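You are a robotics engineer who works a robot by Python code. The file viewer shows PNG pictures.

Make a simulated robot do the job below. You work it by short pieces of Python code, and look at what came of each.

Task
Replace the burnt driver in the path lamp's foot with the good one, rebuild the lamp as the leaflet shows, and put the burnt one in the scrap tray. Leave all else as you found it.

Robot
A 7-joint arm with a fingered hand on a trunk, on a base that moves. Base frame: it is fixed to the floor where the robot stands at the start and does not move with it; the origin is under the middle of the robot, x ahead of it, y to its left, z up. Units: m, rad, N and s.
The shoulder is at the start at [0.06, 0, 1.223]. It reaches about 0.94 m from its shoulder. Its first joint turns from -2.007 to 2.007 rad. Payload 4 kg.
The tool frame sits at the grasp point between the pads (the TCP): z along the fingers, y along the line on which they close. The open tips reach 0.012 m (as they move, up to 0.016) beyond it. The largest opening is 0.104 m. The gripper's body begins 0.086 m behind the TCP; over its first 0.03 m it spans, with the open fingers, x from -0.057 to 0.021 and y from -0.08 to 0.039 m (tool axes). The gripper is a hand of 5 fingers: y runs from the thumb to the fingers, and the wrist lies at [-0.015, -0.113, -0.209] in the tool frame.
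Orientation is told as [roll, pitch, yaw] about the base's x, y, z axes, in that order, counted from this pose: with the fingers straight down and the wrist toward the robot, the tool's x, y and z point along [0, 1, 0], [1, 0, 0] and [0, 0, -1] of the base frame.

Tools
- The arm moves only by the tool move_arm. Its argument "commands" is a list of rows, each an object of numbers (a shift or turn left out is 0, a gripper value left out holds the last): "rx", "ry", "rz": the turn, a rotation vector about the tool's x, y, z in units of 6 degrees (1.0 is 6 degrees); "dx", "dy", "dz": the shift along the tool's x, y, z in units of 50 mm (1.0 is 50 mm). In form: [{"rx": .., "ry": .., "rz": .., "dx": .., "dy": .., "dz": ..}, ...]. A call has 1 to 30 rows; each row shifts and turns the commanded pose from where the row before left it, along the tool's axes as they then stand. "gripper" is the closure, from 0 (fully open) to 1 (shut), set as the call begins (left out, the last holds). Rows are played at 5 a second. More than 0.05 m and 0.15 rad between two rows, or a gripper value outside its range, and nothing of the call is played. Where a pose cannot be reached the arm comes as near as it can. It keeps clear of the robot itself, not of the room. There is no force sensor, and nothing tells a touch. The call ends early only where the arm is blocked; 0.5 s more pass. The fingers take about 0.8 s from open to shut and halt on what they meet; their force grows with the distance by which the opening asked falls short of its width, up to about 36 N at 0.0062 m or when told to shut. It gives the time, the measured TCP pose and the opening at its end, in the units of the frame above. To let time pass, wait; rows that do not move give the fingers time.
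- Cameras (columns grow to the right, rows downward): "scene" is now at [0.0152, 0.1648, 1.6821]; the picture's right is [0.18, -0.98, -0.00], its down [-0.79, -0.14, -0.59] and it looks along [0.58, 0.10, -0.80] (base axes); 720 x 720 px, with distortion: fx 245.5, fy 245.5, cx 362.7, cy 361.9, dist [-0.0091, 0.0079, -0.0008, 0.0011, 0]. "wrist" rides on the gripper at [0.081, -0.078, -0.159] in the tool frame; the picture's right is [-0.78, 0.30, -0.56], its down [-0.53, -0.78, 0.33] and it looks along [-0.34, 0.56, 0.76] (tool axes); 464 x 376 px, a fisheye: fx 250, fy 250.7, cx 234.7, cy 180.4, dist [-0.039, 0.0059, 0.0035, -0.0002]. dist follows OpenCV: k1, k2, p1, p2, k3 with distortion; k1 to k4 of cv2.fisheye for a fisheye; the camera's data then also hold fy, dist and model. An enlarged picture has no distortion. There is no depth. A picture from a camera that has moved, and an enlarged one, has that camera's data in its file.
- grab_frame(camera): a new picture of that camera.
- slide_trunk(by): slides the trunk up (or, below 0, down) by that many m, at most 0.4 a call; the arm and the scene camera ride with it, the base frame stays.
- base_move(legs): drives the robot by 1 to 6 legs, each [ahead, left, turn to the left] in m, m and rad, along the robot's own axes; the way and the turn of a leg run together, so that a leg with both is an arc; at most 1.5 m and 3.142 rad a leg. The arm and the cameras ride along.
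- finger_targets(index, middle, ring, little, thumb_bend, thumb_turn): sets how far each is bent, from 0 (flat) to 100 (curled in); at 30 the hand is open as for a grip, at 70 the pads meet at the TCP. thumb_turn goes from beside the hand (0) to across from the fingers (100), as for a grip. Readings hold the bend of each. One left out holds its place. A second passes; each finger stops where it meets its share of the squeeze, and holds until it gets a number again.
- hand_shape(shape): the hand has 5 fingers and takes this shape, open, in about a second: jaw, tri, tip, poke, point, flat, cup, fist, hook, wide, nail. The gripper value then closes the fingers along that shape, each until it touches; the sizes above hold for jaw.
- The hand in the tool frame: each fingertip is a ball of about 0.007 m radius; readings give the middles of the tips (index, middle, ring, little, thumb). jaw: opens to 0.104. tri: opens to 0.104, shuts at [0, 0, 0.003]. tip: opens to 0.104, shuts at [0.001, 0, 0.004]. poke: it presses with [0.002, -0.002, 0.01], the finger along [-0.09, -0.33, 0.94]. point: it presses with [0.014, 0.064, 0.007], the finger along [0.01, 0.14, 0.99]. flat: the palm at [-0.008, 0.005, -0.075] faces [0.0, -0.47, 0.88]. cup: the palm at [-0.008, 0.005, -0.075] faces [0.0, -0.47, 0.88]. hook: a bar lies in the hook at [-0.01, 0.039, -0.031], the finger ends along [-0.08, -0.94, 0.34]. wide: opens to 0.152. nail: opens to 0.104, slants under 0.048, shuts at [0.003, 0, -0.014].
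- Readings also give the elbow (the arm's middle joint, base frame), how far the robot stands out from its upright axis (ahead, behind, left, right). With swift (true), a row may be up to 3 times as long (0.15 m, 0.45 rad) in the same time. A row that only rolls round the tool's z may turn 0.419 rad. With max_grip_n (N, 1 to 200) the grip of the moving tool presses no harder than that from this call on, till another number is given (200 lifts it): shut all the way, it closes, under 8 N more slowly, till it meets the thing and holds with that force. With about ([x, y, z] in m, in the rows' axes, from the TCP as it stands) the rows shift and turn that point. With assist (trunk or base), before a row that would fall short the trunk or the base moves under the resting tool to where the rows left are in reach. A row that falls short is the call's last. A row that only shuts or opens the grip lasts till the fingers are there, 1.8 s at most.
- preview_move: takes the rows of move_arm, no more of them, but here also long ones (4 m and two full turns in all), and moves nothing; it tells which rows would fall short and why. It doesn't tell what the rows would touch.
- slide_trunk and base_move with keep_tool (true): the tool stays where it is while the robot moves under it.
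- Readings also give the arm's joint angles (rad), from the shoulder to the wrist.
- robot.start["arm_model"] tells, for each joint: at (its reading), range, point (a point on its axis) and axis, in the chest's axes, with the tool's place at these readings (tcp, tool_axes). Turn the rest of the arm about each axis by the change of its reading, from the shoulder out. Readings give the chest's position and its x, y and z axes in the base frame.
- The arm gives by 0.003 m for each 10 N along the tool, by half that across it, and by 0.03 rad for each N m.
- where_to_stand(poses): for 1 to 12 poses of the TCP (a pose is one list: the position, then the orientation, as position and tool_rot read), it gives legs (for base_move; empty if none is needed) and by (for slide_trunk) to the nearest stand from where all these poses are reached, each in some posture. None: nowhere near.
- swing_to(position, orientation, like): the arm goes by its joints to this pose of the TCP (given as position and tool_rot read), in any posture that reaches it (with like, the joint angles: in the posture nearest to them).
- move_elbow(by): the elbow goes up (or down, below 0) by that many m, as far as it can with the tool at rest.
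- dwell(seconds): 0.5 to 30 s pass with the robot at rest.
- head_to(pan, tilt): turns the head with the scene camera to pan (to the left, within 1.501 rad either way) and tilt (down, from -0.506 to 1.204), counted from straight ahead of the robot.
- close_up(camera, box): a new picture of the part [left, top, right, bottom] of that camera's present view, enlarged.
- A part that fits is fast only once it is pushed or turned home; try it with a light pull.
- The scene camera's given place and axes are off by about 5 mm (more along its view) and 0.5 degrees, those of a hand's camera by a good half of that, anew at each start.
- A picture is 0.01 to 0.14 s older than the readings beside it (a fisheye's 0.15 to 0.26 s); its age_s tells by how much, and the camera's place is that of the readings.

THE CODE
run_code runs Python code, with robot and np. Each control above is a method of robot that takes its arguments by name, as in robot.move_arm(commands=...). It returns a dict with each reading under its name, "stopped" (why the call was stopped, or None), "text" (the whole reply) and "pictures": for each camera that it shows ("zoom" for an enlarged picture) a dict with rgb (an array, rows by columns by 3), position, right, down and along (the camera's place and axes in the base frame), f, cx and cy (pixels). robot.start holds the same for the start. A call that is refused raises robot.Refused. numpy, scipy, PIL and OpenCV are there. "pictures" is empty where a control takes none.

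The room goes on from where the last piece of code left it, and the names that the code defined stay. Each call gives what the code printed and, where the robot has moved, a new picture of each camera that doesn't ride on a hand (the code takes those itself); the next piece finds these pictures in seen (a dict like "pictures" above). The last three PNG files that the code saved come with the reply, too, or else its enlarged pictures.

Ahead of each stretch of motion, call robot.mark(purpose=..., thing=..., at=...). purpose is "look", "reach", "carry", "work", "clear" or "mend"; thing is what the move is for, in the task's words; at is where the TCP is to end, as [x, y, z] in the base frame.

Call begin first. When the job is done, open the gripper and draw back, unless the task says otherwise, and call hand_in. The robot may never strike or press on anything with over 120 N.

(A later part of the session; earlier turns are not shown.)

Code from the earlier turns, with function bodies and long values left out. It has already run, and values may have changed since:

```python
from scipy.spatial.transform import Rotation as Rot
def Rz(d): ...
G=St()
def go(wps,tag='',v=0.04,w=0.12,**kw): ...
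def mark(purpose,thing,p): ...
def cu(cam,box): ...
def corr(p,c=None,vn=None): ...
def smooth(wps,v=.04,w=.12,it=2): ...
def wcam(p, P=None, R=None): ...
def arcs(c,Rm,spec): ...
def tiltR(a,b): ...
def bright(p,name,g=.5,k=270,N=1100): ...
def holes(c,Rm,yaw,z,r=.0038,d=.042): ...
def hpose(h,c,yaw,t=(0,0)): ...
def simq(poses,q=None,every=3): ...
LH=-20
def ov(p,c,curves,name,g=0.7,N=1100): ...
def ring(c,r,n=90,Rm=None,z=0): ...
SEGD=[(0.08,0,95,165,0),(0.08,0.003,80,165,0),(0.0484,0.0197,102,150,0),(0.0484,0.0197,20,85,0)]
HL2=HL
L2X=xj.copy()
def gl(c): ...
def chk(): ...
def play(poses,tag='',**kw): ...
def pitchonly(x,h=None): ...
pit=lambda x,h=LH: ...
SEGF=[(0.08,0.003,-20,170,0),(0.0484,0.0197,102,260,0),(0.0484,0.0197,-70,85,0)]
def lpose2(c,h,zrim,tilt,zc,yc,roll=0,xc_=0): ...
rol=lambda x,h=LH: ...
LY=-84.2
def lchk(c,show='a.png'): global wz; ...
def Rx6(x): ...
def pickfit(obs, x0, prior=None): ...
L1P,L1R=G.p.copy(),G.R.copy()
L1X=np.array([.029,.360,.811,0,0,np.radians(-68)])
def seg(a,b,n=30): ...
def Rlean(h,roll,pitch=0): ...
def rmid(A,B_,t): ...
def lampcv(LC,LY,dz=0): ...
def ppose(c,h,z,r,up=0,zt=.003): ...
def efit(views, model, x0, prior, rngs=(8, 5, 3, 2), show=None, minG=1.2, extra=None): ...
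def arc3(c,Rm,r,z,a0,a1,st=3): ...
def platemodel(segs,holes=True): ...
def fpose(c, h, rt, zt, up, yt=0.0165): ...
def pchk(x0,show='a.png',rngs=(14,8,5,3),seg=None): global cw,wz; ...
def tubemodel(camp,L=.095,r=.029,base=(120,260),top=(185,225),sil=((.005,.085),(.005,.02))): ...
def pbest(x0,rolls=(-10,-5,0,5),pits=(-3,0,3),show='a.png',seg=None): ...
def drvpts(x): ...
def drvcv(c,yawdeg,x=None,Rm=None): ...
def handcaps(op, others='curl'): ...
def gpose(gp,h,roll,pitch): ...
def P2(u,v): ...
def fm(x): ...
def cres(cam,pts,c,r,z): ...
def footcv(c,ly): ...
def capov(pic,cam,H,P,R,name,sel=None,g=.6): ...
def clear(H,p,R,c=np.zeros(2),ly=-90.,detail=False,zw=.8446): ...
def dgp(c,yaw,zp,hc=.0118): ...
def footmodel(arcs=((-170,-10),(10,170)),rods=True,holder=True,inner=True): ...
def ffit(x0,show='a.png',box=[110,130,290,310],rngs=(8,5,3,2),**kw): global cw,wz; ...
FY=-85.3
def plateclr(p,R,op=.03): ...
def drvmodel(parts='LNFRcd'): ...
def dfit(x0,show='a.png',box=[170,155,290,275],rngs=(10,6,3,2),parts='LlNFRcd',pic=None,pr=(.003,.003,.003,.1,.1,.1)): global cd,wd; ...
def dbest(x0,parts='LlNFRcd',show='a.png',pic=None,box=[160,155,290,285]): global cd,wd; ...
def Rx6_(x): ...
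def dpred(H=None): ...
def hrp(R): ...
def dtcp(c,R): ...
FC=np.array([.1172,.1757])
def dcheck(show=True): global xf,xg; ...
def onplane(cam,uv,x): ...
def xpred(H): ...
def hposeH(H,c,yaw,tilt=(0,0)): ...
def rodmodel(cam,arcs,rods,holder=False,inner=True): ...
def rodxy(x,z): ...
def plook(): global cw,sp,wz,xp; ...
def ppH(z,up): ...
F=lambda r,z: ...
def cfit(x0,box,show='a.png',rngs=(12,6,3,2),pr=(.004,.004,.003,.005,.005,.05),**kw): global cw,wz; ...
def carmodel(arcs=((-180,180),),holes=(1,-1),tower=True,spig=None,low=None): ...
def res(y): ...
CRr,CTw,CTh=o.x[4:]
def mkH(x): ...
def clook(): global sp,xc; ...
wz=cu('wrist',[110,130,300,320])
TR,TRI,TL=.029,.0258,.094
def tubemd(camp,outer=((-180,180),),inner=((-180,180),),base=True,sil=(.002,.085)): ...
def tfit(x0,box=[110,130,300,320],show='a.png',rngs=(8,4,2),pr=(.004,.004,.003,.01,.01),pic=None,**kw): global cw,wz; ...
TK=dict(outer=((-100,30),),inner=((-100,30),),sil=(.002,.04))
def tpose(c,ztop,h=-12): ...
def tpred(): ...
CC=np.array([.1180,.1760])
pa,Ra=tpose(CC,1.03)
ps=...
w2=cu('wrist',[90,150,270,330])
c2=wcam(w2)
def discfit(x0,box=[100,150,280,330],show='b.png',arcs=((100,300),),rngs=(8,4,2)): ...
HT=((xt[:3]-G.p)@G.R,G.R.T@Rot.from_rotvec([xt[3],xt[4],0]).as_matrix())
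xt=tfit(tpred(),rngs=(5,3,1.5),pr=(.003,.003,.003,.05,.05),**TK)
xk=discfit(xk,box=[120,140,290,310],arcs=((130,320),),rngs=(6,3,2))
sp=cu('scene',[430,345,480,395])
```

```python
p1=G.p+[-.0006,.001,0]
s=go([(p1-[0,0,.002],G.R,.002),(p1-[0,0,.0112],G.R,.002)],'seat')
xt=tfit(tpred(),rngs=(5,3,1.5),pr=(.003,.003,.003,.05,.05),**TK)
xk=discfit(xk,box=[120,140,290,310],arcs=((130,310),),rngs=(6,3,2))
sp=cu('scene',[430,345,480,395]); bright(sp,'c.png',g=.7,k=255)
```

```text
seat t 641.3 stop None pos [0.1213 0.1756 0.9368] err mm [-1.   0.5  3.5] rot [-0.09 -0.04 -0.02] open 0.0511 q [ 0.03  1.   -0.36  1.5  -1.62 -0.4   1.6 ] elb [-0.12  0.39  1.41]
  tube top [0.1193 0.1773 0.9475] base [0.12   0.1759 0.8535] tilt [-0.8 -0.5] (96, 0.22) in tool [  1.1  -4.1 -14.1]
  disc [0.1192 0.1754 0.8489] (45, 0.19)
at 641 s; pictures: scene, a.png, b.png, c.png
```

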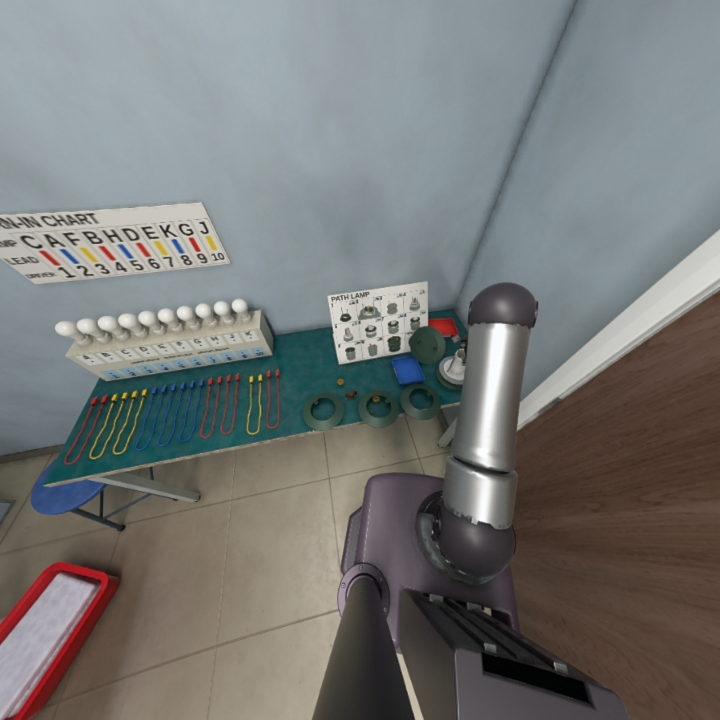

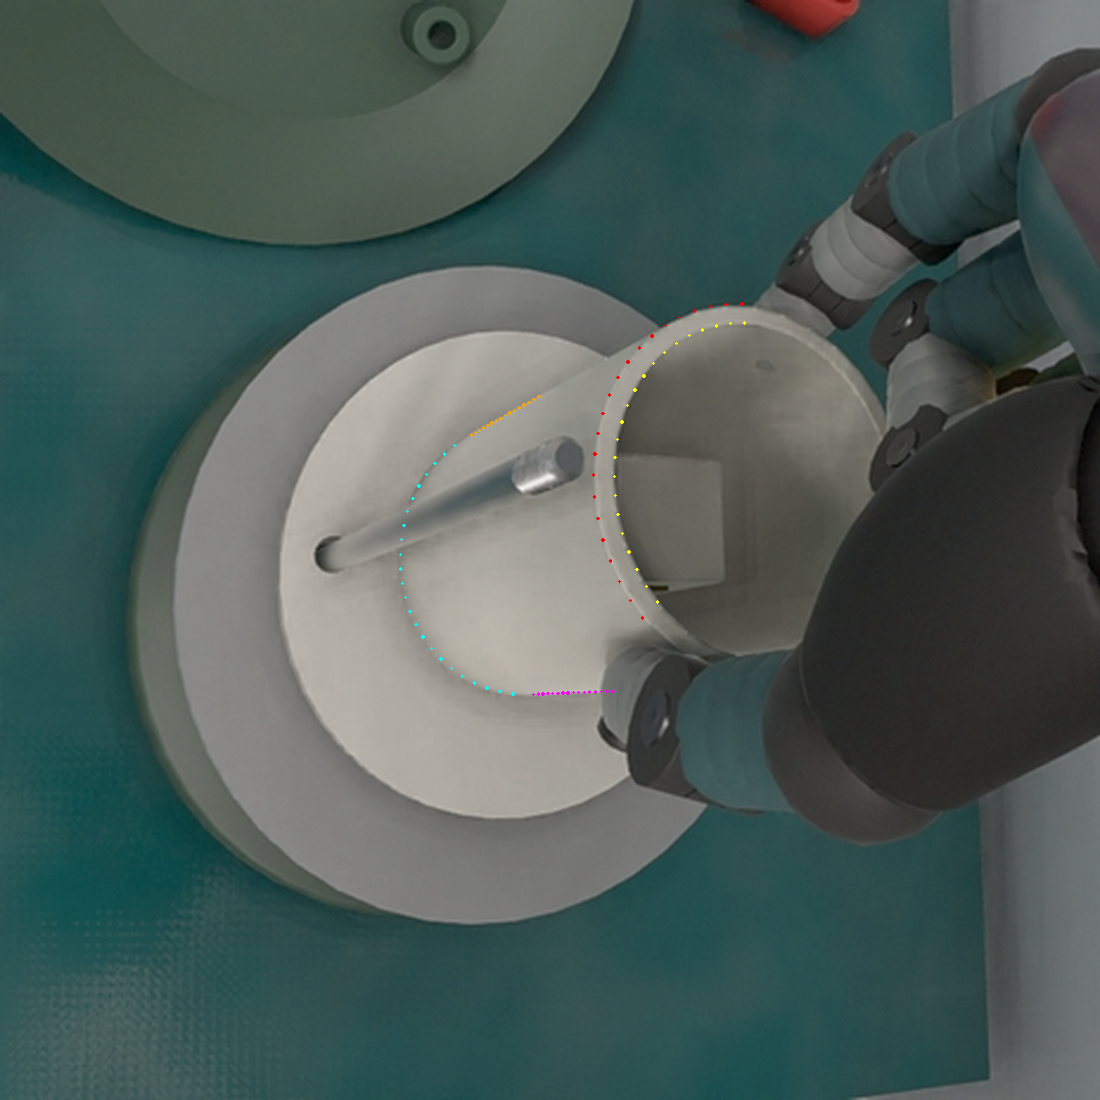

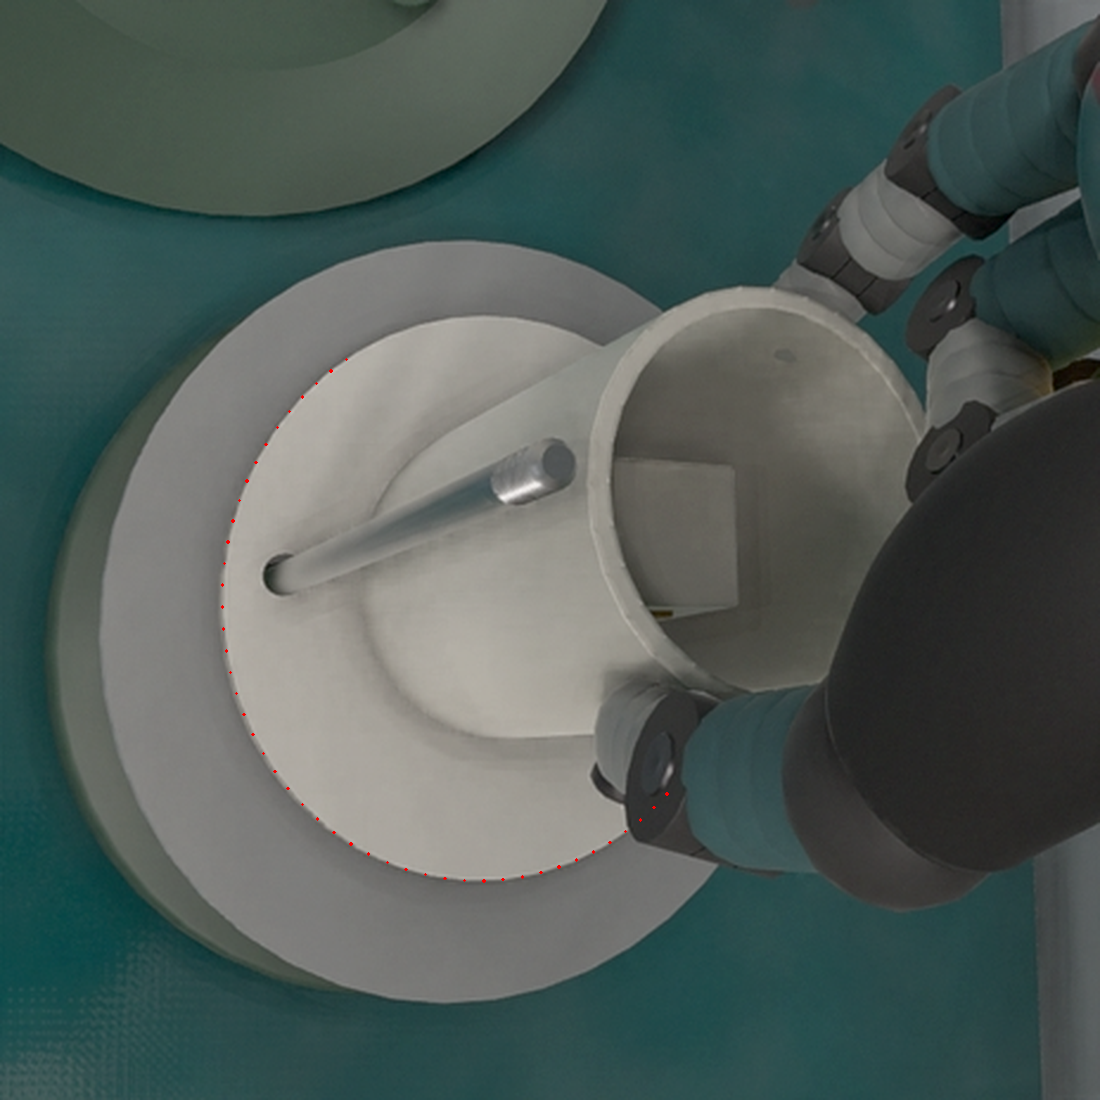

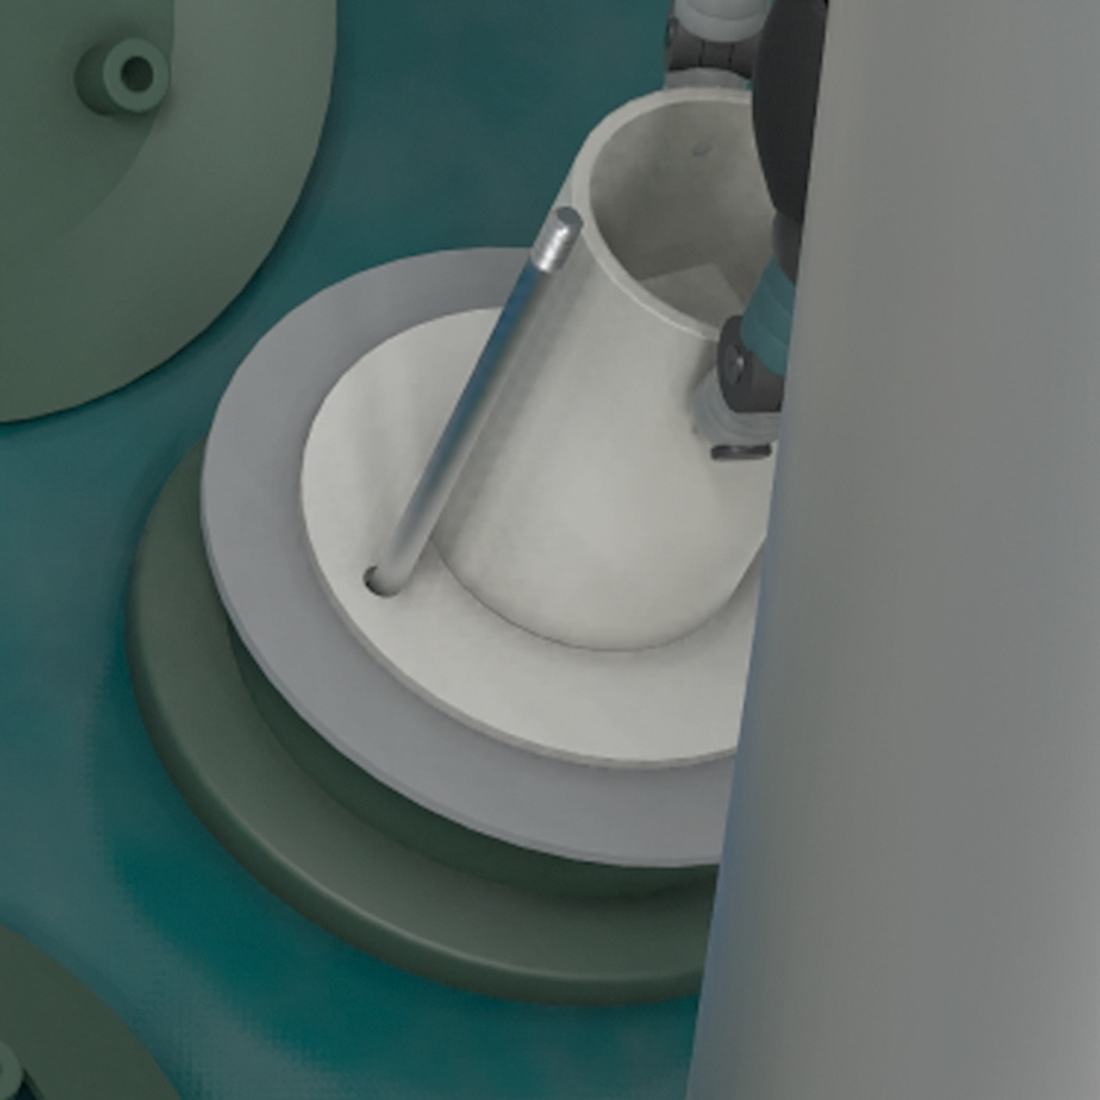

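```python
def scene_tube(sp,show='a.png'):
    cs=corr(sp)
    xd_,q_=efit([(sp,cs)],lambda x,i:[arc3(x[:3],np.eye(3),CRr,0,50,190,4)],np.r_[.1195,.1745,.852],[.004,.004,.0001],rngs=(6,3,2))
    xb_,q2=efit([(sp,cs)],lambda x,i:[arc3(np.r_[x[:2],x[2]],np.eye(3),TR,0,100,205,5)],np.r_[xd_[:2],.853],[.0003,.0003,.004],rngs=(10,6,3))
    xt_,q3=efit([(sp,cs)],lambda x,i:[arc3(np.r_[x[:2],x[2]],np.eye(3),r,0,-10,165,5) for r in(TR,TRI)],np.r_[xd_[:2],.948],[.0005,.0005,.004],rngs=(8,4,2))
    ov(sp,cs,[ring(xd_,CRr),ring(xb_,TR),ring(xt_,TR),ring(xt_,TRI)],show,g=.7)
    print('disc',np.round(xd_,4),q_,'base',np.round(xb_,4),q2,'top',np.round(xt_,4),q3)
scene_tube(sp)
```

```text
disc [0.1198 0.1743 0.852 ] (35, 0.03) base [0.12   0.1746 0.8525] (21, 0.17) top [0.1198 0.1757 0.9472] (65, 0.26)
at 641 s; pictures: a.png
```

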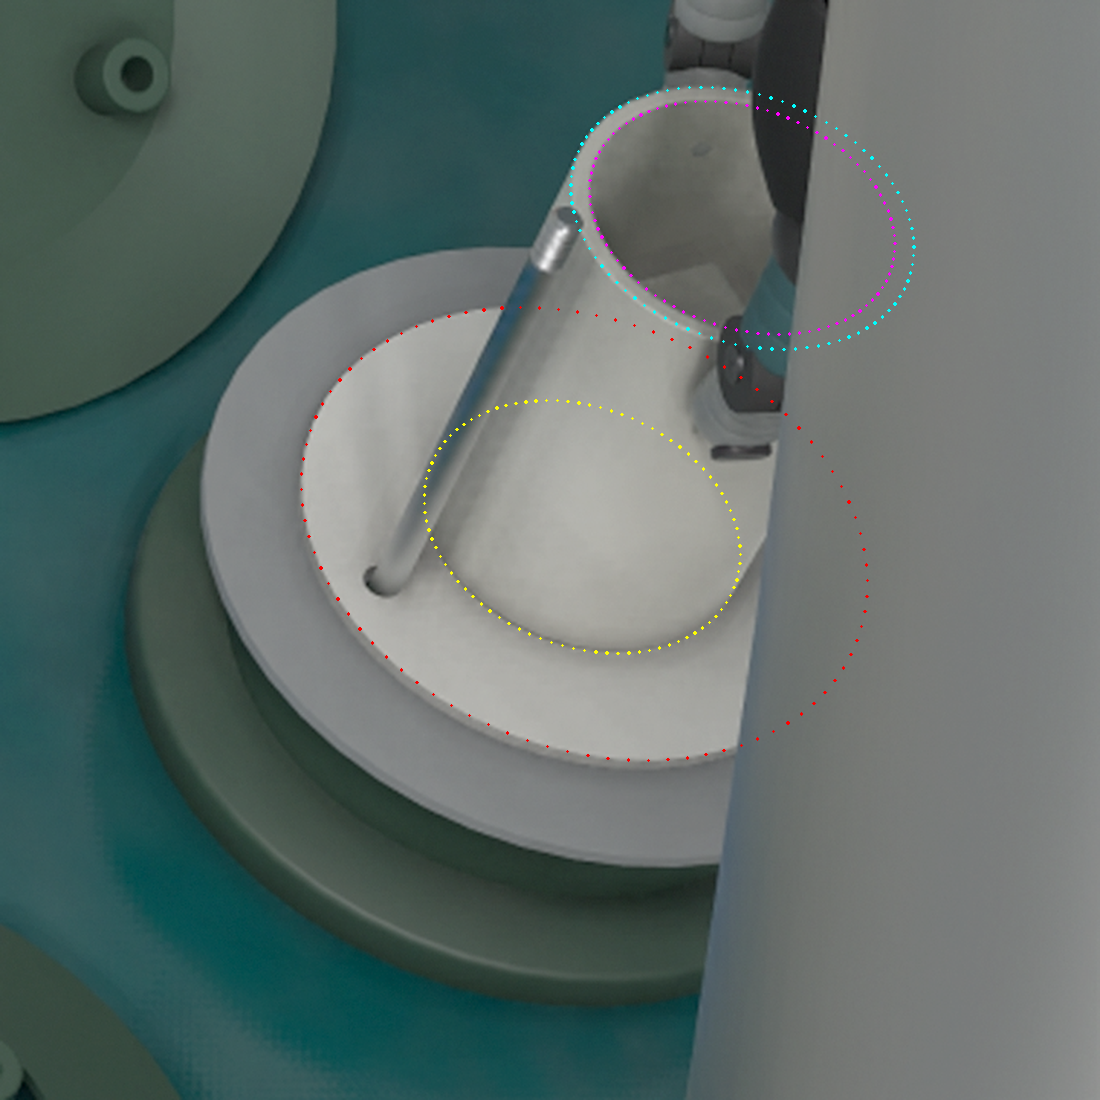

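```python
import inspect
print(G.p,hrp(G.R))
```

```text
[0.1224 0.1751 0.9333] [-20.    0.5  -1.9]
at 641 s; pictures: none, as the robot has not moved
```

```python
print(SEGD,SEGF,LY,LH,L1X,L2X,L1P,hrp(L1R))
```

```text
[(0.08, 0, 95, 165, 0), (0.08, 0.003, 80, 165, 0), (0.0484, 0.0197, 102, 150, 0), (0.0484, 0.0197, 20, 85, 0)] [(0.08, 0.003, -20, 170, 0), (0.0484, 0.0197, 102, 260, 0), (0.0484, 0.0197, -70, 85, 0)] -84.2 -20 [ 0.029   0.36    0.811   0.      0.     -1.1868] [ 0.035   0.5313  0.8104 -0.0144  0.0236 -1.1904] [-0.0331  0.3448  0.8064] [-31.9 -40.3  19. ]
at 641 s; pictures: none, as the robot has not moved
```

```python
print(G.s['opening'] if 'opening' in G.s else G.s.keys())
P0=G.p.copy(); Rr=G.R.copy()
mark('clear','tube',P0+[0,0,.075])
play([(P0+[0,0,.0015],Rr),(P0+[0,0,.003],Rr),(P0+[0,0,.003],Rr)],'ease+open',gripper=0.25)
print(G.s['fingertips'],G.s['bend'])
wz=cu('wrist',[120,90,320,290]); bright(wz,'a.png')
sp=cu('scene',[430,335,490,395]); bright(sp,'b.png')
```

```text
0.0511
ease+open t 642.6 stop None pos [0.1218 0.1757 0.9364] err mm [-0.5  0.6  0.1] rot [-0.13  0.03 -0.01] open 0.0806 q [ 0.03  1.   -0.36  1.5  -1.63 -0.4   1.61] elb [-0.12  0.39  1.41]
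[[-0.0001, 0.0467, 0.0041], [-0.009, -0.0031, -0.048], [-0.025, -0.0075, -0.0573], [-0.037, -0.0079, -0.0634], [-0.0011, -0.0478, 0.0031]] [39.0, 94.0, 96.0, 97.0, 39.0, 99.0]
at 643 s; pictures: scene, a.png, b.png
```

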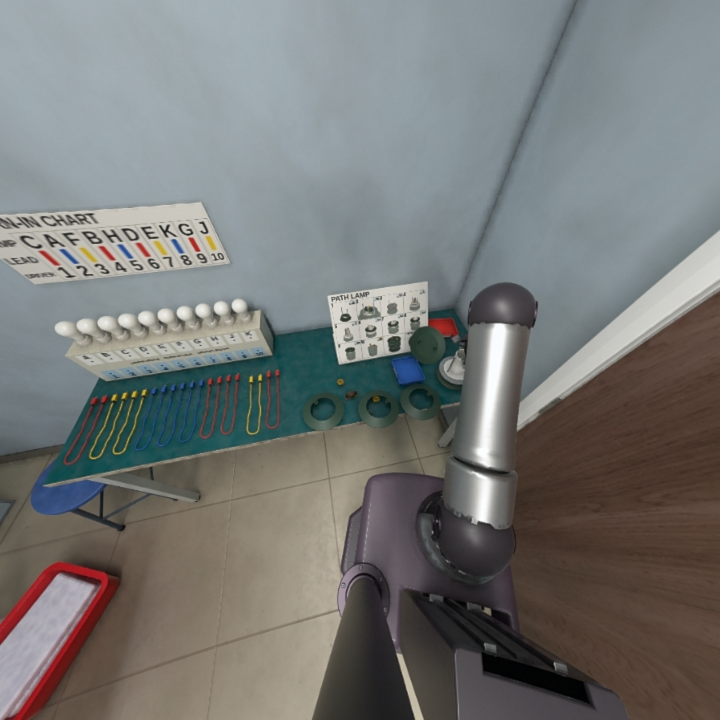

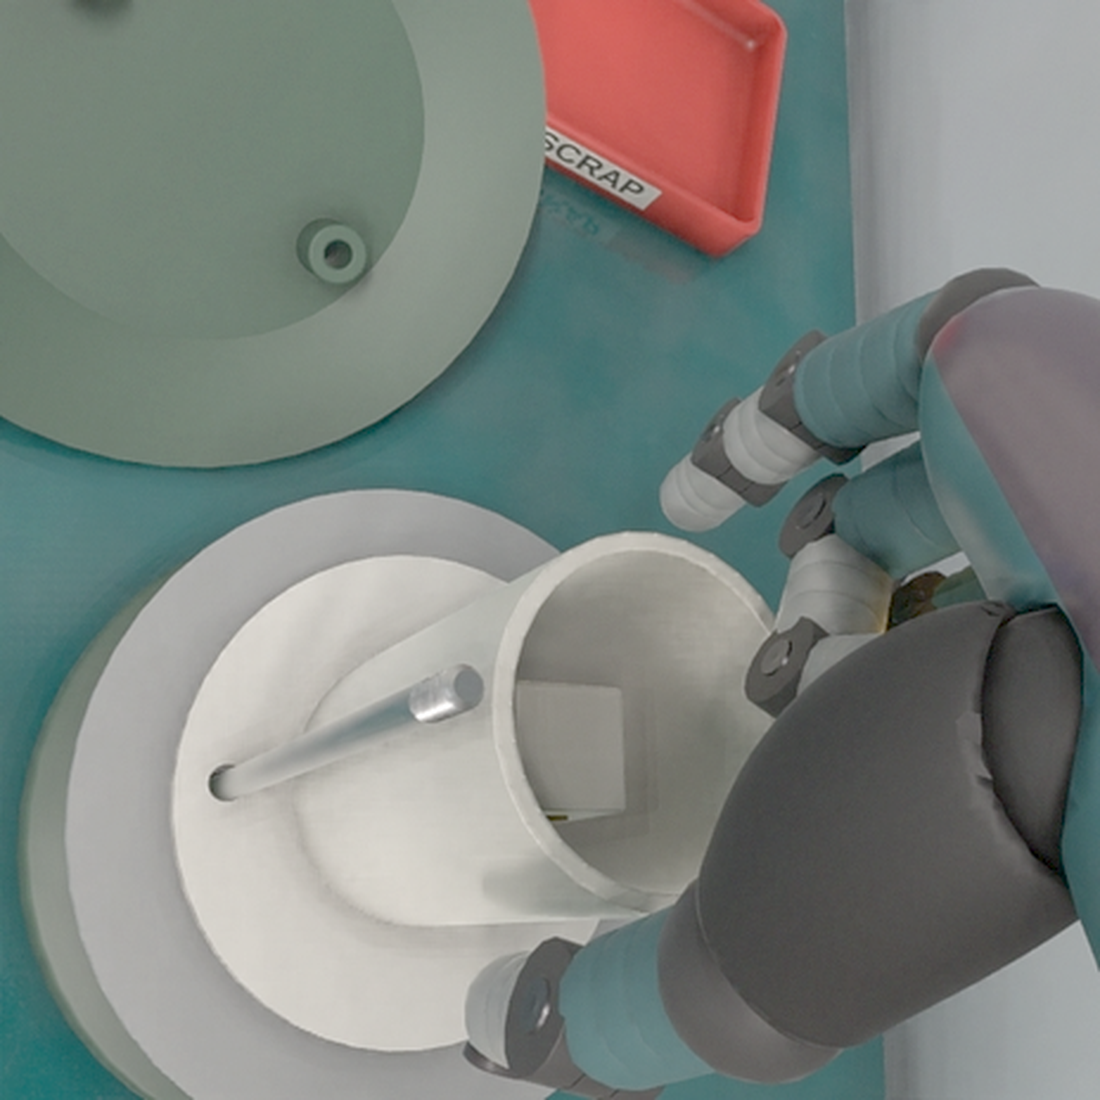

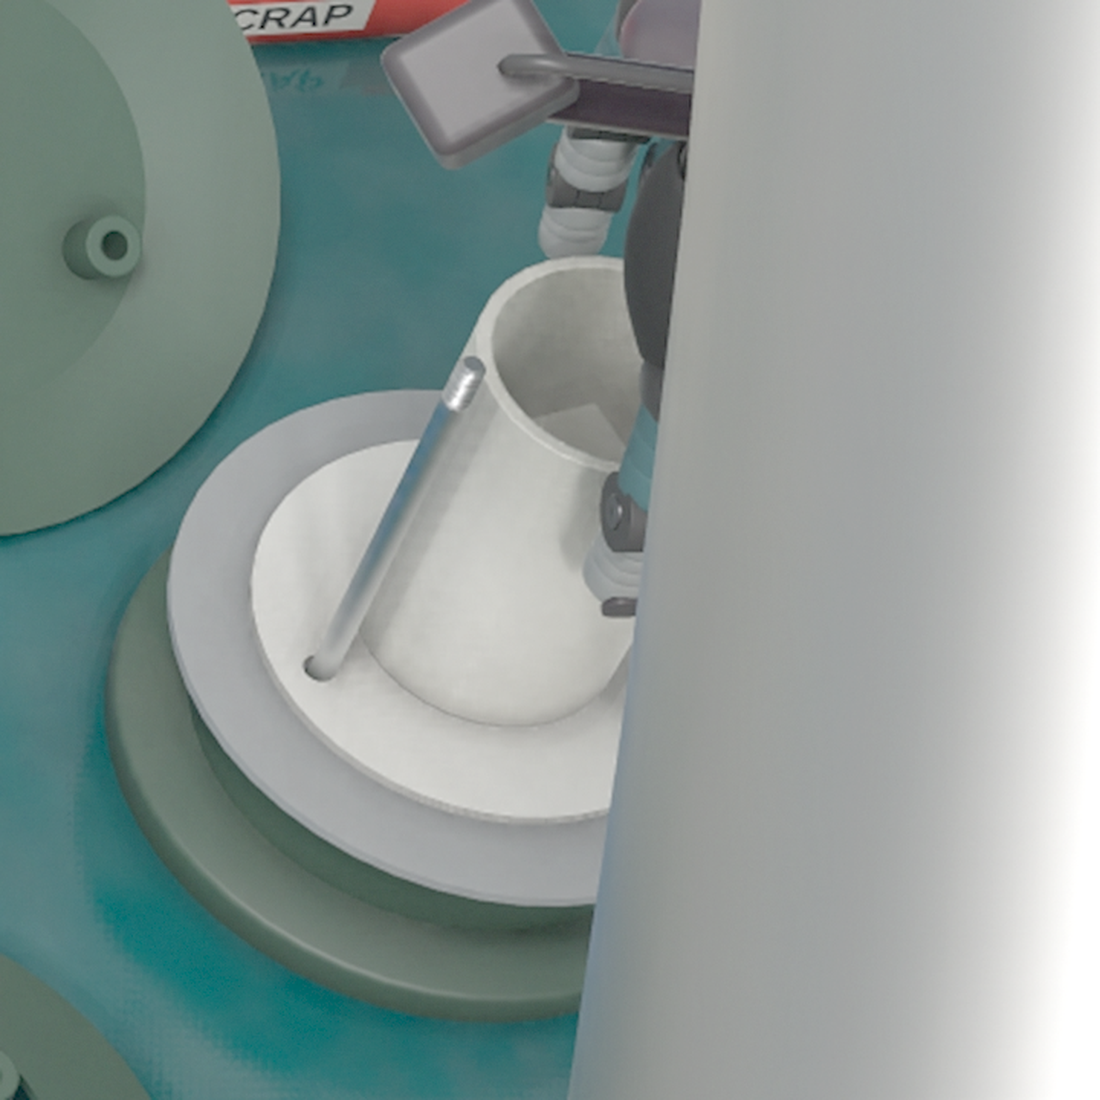

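```python
for n in ['HL','HL2','HLR2']:
    H=globals()[n]; print(n,np.round(H.c,4),np.round(H.R,3).tolist())
    P,Rr=hpose(H,[0,0,0],-85.3); print('   P',np.round(P,4),hrp(Rr))
P,Rr=hpose(HL2,L1X[:3],-68); print(P,hrp(Rr))
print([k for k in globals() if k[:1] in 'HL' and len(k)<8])
sp=cu('scene',[395,378,445,428]); c=corr(sp)
Rm=tiltR(L1X[3],L1X[4])
cur=[ring(L1X[:3],.08,Rm=Rm,z=.003),ring(L1X[:3],.0484,Rm=Rm,z=.0197)]+[h[0] for h in holes(L1X[:3],Rm,L1X[5],.0207,.0075,.0425)]+[seg(np.array([-.002,.25,.803]),np.array([-.002,.47,.803]),60)]
ov(sp,c,cur,'a.png')
```

```text
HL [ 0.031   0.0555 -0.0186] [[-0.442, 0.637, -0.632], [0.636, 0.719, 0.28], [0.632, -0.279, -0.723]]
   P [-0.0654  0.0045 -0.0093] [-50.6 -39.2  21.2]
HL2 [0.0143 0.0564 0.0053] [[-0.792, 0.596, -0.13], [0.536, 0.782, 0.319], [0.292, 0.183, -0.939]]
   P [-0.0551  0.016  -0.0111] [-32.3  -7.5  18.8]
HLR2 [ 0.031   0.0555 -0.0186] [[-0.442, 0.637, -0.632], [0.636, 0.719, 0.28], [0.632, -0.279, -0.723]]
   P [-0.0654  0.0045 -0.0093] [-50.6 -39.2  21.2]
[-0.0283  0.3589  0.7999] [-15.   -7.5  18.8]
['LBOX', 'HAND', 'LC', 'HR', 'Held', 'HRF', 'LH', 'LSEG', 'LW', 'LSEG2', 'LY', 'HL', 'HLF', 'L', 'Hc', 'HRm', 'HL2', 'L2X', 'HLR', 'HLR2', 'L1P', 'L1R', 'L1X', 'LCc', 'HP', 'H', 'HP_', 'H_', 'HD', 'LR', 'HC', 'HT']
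at 643 s; pictures: a.png
```

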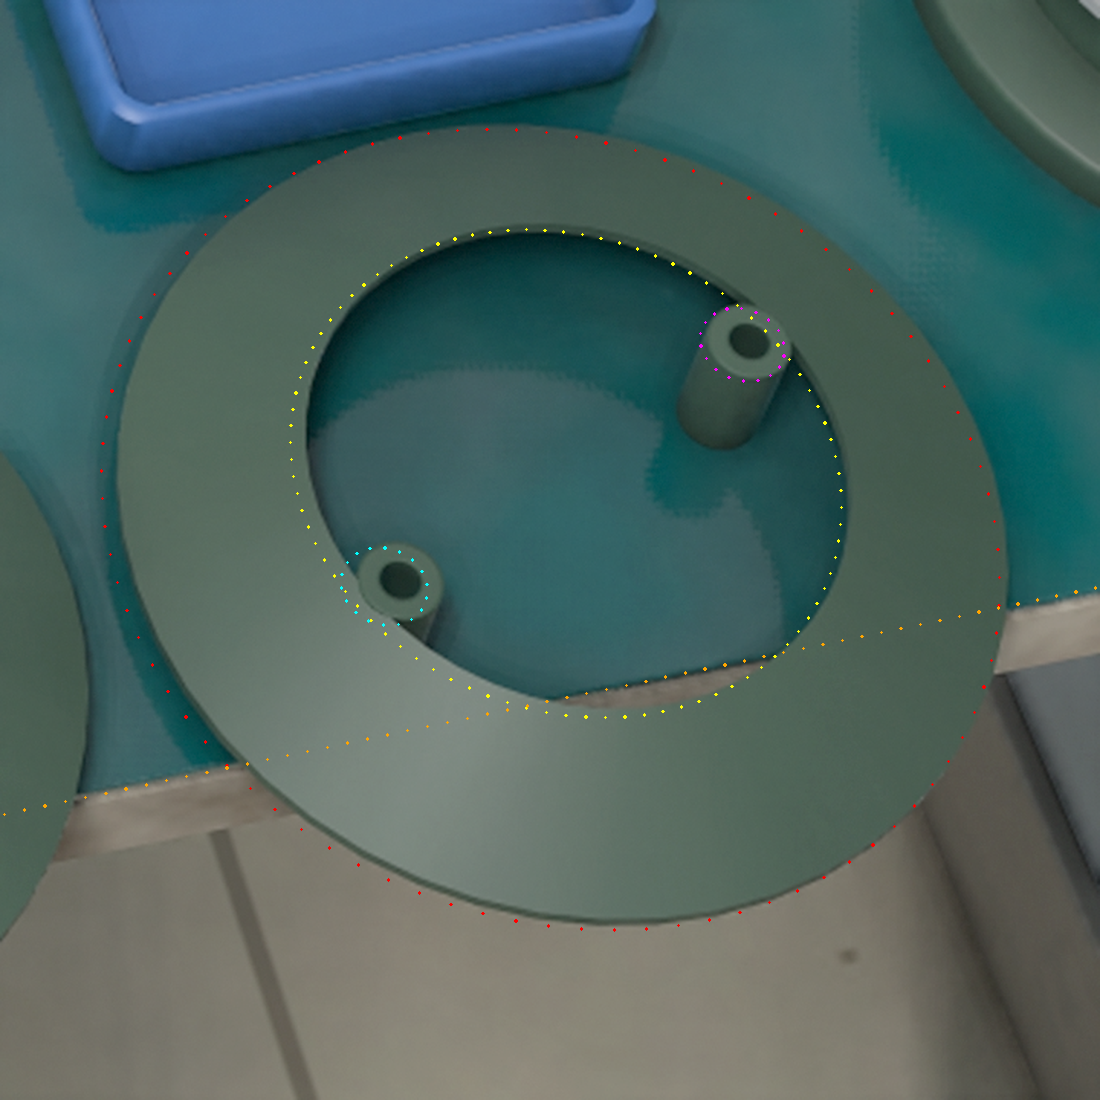

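```python
def lmodel(segs,hs=(0,1),hole=True):
    def md(x,i):
        Rm=tiltR(x[3],x[4]); out=[a for a,_ in arcs(x[:3],Rm,segs[i] if isinstance(segs,dict) else segs)]
        for k in (hs[i] if isinstance(hs,dict) else hs):
            sg=(-1,1)[k]; cc=np.r_[sg*.042*np.cos(x[5]),sg*.042*np.sin(x[5]),.0207]
            out.append(ring(cc,.0036,n=16)@Rm.T+x[:3])
        return out
    return md
SEGS=[(.08,.003,-90,40,0),(.08,0,70,230,0),(.0484,.0197,125,275,0),(.0484,.0197,-50,95,0)]
x1,st=efit([(sp,c)],lmodel(SEGS),L1X,[.004,.004,.0005,.03,.03,.05],show=['a.png']); print(np.round(x1[:3],4),np.degrees(x1[3:]).round(1),st)
def dring(W,x):
    # distance of points to the louvre (cone sheet + sleeves)
    Rm=tiltR(x[3],x[4])@Rz(np.degrees(x[5])); L=(W-x[:3])@Rm; r=np.hypot(L[:,0],L[:,1]); z=L[:,2]
    poly=np.array([[.080,0],[.080,.003],[.0484,.0197],[.0484,.0167]]); Q=np.c_[r,z]; d=np.full(len(W),9.)
    for a,b in zip(poly,np.roll(poly,-1,0)):
        t=np.clip((Q-a)@(b-a)/((b-a)@(b-a)),0,1); d=np.minimum(d,np.linalg.norm(Q-a-t[:,None]*(b-a),axis=1))
    for sg in(-1,1):
        d=np.minimum(d,np.hypot(np.maximum(np.hypot(L[:,0]-sg*.042,L[:,1])-.0075,0),np.maximum(np.abs(z-.00635)-.01435,0)))
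    return d
def rep_clear(op,p,R,xs=(),table=False,lamp=None):
    Pc,Rr,N=handcaps(op); W=Pc@R.T+p; out={}
    grp=np.array([('idx' if n[0]=='i' else 'thumb' if n[0]=='t' else 'rest') for n in N])
    def add(nm,d):
        out[nm]=' '.join('%s %.1f'%(N[grp==g][d[grp==g].argmin()],d[grp==g].min()*1e3) for g in('idx','thumb','rest'))
    for k,x in enumerate(xs): add('ring%d'%k,dring(W,x)-Rr)
    if table: add('table',np.hypot(np.maximum(-.002-W[:,0],0),np.maximum(W[:,2]-.803,0))-Rr)
    if lamp is not None:
        r=np.linalg.norm(W[:,:2]-lamp[:2],axis=1)
        add('tube',np.hypot(np.maximum(r-.029,0),np.maximum(W[:,2]-.947,0))-Rr)
        add('plate',np.minimum(np.hypot(np.maximum(r-.072,0),np.maximum(W[:,2]-.849,0)),np.hypot(np.maximum(r-.05,0),np.maximum(W[:,2]-.852,0)))-Rr)
        u=np.array([np.cos(np.radians(lamp[2])),np.sin(np.radians(lamp[2]))])
        add('rods',np.min([np.hypot(np.linalg.norm(W[:,:2]-lamp[:2]-sg*.042*u,axis=1),np.maximum(W[:,2]-.9635,0)) for sg in(-1,1)],0)-Rr-.0025)
    return out
P,Rr=hpose(HL2,x1[:3],np.degrees(x1[5]))
for op in(.015,.02,.025,.03,.04,.05): print(op,rep_clear(op,P,Rr,[x1],True))
LAMP=np.r_[FC[:2],FY]
xs=np.r_[FC[:2],.8595+.012,0,0,np.radians(FY)]
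P,Rr=hpose(HL2,xs[:3],FY)
for op in(.02,.03,.04): print(op,rep_clear(op,P,Rr,[xs],lamp=LAMP))
```

```text
[0.0341 0.354  0.802 ] [ -0.1  -0.5 -67.7] (319, 0.3)
0.015 {'ring0': 'i2 1.9 t2 -1.6 m2 0.2', 'table': 'itip -2.0 ttip 26.2 m1 21.5'}
0.02 {'ring0': 'i2 3.6 t2 0.4 m2 0.2', 'table': 'itip -4.1 ttip 28.5 m1 21.5'}
0.025 {'ring0': 'i2 5.1 t2 2.5 m2 0.2', 'table': 'itip -6.2 ttip 30.8 m1 21.5'}
0.03 {'ring0': 'i2 6.8 t2 4.6 m2 0.2', 'table': 'itip -7.0 ttip 33.2 m1 21.5'}
0.04 {'ring0': 'i2 10.1 t2 8.8 m2 0.2', 'table': 'itip -7.0 ttip 37.8 m1 21.5'}
0.05 {'ring0': 'i2 13.3 t2 13.0 m2 0.2', 'table': 'itip -7.0 ttip 42.4 m1 21.5'}
0.02 {'ring0': 'i2 3.4 t2 0.8 m2 -0.1', 'tube': 'i1 -2.1 ttip 35.6 m1 5.2', 'plate': 'itip 2.6 ttip -4.7 m2 34.8', 'rods': 'i1 24.7 ttip 57.6 palm 24.4'}
0.03 {'ring0': 'i2 6.6 t2 4.9 m2 -0.1', 'tube': 'i1 -4.4 ttip 40.3 m1 5.2', 'plate': 'itip 4.2 ttip -2.6 m2 34.8', 'rods': 'i1 24.7 ttip 61.0 palm 24.4'}
0.04 {'ring0': 'i2 9.9 t2 9.1 m2 -0.1', 'tube': 'i1 -6.8 ttip 45.0 m1 5.2', 'plate': 'itip 5.8 ttip 2.0 m2 34.8', 'rods': 'i1 24.6 ttip 64.5 palm 24.4'}
at 643 s; pictures: a.png
```

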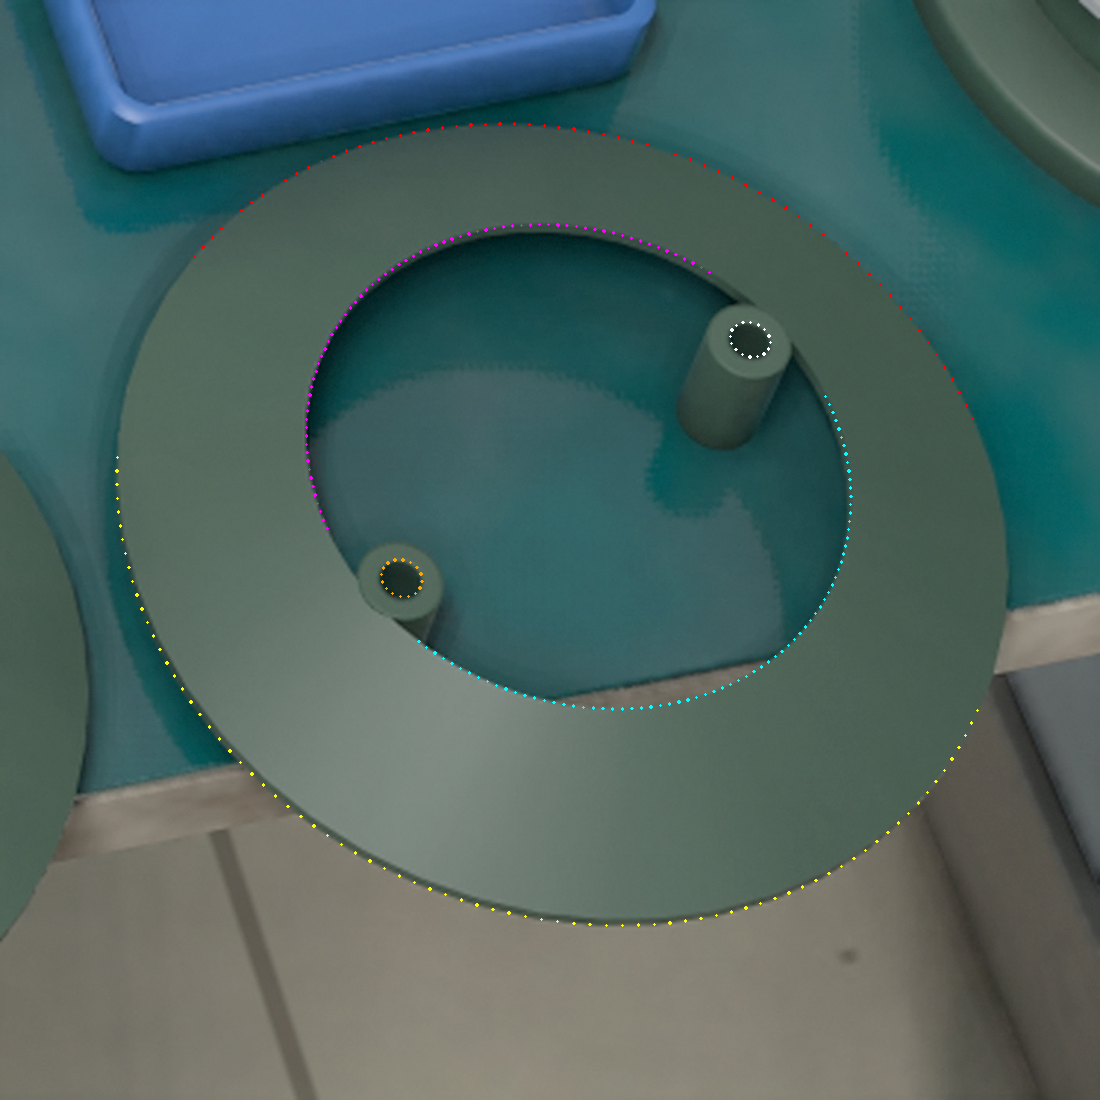

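```python
cp=np.array(c['position']); k=(.811-cp[2])/(x1[2]-cp[2]); XL=x1.copy(); XL[:3]=cp+(x1[:3]-cp)*k; print(XL)
Pf,Rf=hpose(HL2,XL[:3],np.degrees(XL[5])); print(Pf,hrp(Rf))
uu=XL[:3]-Pf; uu[2]=0; uu/=np.linalg.norm(uu)
for back in(.006,.008,.01):
    print(back,[rep_clear(.042,Pf-back*uu+[0,0,dz],Rf,[XL],True)['ring0'] for dz in(.045,.035,.03,.025,.02,.015,.01)])
for op,dz,back in((.042,.008,0),(.042,.008,.002),(.032,.008,0),(.024,.008,0),(.024,.002,0),(.024,.002,.002),(.016,.002,.002)): print(op,dz,back,rep_clear(op,Pf-back*uu+[0,0,dz],Rf,[XL],True))
P0=G.p.copy(); Ph=Pf-.008*uu+[0,0,.055]
ps=smooth([(P0+[0,0,.052],G.R,.025),(P0+[-.05,.05,.062],rmid(G.R,Rf,.3),.045),(Ph+[0,-.02,.05],Rf,.045),(Ph,Rf,.03)],w=.12)
simq(ps,every=2); print(len(ps))
```

```text
[ 0.03    0.3573  0.811  -0.0011 -0.0092 -1.1823]
[-0.0273  0.3559  0.7999] [-14.7  -7.5  18.8]
0.006 ['itip 15.5 ttip 13.6 m2 43.4', 'itip 7.8 ttip 5.1 m2 34.3', 'itip 5.3 ttip 2.0 m2 29.8', 'itip 4.6 ttip 0.9 m2 25.3', 'itip 4.8 ttip 1.3 m2 20.8', 'itip 5.3 ttip 3.8 m2 16.2', 'i2 5.2 ttip 7.3 m2 11.7']
0.008 ['itip 14.6 ttip 14.6 m2 44.3', 'itip 6.4 ttip 6.5 m2 35.2', 'itip 3.5 ttip 3.8 m2 30.7', 'itip 2.6 ttip 2.9 m2 26.2', 'itip 2.9 ttip 3.2 m2 21.6', 'itip 3.3 ttip 5.3 m2 17.1', 'i2 3.3 ttip 8.8 m2 12.6']
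0.01 ['itip 13.8 ttip 15.6 m2 45.1', 'itip 5.0 ttip 8.1 m2 36.0', 'itip 1.8 ttip 5.6 m2 31.5', 'itip 0.6 ttip 4.9 m2 27.0', 'itip 1.0 ttip 5.1 m2 22.5', 'itip 1.3 ttip 7.0 m2 17.9', 'i2 1.3 ttip 10.1 m1 13.1']
0.042 0.008 0 {'ring0': 'i2 10.9 ttip 4.4 m2 7.4', 'table': 'itip 2.6 ttip 42.8 m2 38.8'}
0.042 0.008 0.002 {'ring0': 'i2 8.9 ttip 5.8 m2 8.2', 'table': 'itip 2.6 ttip 44.8 m1 39.4'}
0.032 0.008 0 {'ring0': 'i2 7.3 ttip 0.5 m2 7.4', 'table': 'itip 1.4 ttip 38.1 m2 38.8'}
0.024 0.008 0 {'ring0': 'i2 4.4 ttip -2.9 m2 7.4', 'table': 'itip 2.3 ttip 34.4 m2 38.8'}
0.024 0.002 0 {'ring0': 'i2 4.7 t2 1.3 m2 2.0', 'table': 'itip -0.5 ttip 34.4 m1 33.1'}
0.024 0.002 0.002 {'ring0': 'i2 2.7 ttip 3.0 m2 2.8', 'table': 'itip 1.4 ttip 36.4 m1 33.6'}
0.016 0.002 0.002 {'ring0': 'i2 0.0 ttip -0.2 m2 2.8', 'table': 'itip 5.1 ttip 32.7 m1 33.6'}
0 [0.122 0.176 0.952] [ 0.01  0.98 -0.39  1.5  -1.68 -0.43  1.66] 0.0 elb [-0.12  0.4   1.42] wr [0.02 0.2  1.16]
2 [0.105 0.192 0.984] [-0.01  0.86 -0.39  1.63 -1.64 -0.41  1.6 ] 0.0 elb [-0.14  0.41  1.45] wr [-0.    0.21  1.19]
4 [0.057 0.241 0.979] [-0.22  0.81 -0.58  1.96 -0.91 -0.58  0.9 ] 0.0 elb [-0.13  0.47  1.46] wr [-0.07  0.28  1.17]
6 [0.006 0.293 0.94 ] [-0.38  0.96 -0.64  2.22 -0.45 -0.95  0.53] 0.0 elb [-0.1   0.5   1.42] wr [-0.15  0.34  1.12]
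8 [-0.029  0.336  0.894] [-0.42  1.2  -0.52  2.32 -0.13 -1.3   0.37] 0.0 elb [-0.06  0.52  1.35] wr [-0.2   0.39  1.06]
10 [-0.035  0.356  0.855] [-0.44  1.33 -0.42  2.28 -0.01 -1.36  0.34] 0.0 elb [-0.05  0.52  1.31] wr [-0.2   0.41  1.02]
11
at 643 s; pictures: none, as the robot has not moved
```

```python
play(ps[:3],'rise')
mark('reach','louvre',Pf)
play(ps[3:],'to L1',gripper=0.60)
wz=cu('wrist',[120,80,330,290]); wc=wcam(wz)
SEGW=[(.08,0,60,175,0),(.08,.003,-30,50,0),(.0484,.0197,125,175,0),(.0484,.0197,0,95,0)]
xw,st=efit([(wz,wc)],lmodel(SEGW,hs=(0,)),XL,[.004,.004,.0003,.01,.01,.05],show=['a.png']); print(np.round(xw[:3],4),np.degrees(xw[3:]).round(1),st)
sp=cu('scene',[430,340,485,395]); bright(sp,'b.png')
print(G.s['fingertips'])
```

```text
rise t 643.8 stop None pos [0.1061 0.1939 0.9841] err mm [1.  1.6 0.1] rot [-0.06 -0.06  0.04] open 0.0801 q [-0.01  0.85 -0.39  1.64 -1.64 -0.4   1.58] elb [-0.14  0.41  1.45]
to L1 t 646.0 stop None pos [-0.0387  0.3577  0.8552] err mm [-3.4  2.   0.3] rot [-0.07 -0.    0.04] open 0.0416 q [-0.31  1.28 -0.33  2.29 -0.03 -1.37  0.21] elb [-0.05  0.49  1.32]
[0.032  0.3568 0.8091] [  0.2  -0.1 -66.8] (187, 0.06)
[[0.0009, 0.0282, 0.0045], [-0.0087, -0.0048, -0.0468], [-0.0243, -0.0072, -0.0552], [-0.0363, -0.0082, -0.0618], [-0.0003, -0.0288, 0.0035]]
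at 646 s; pictures: scene, a.png, b.png
```

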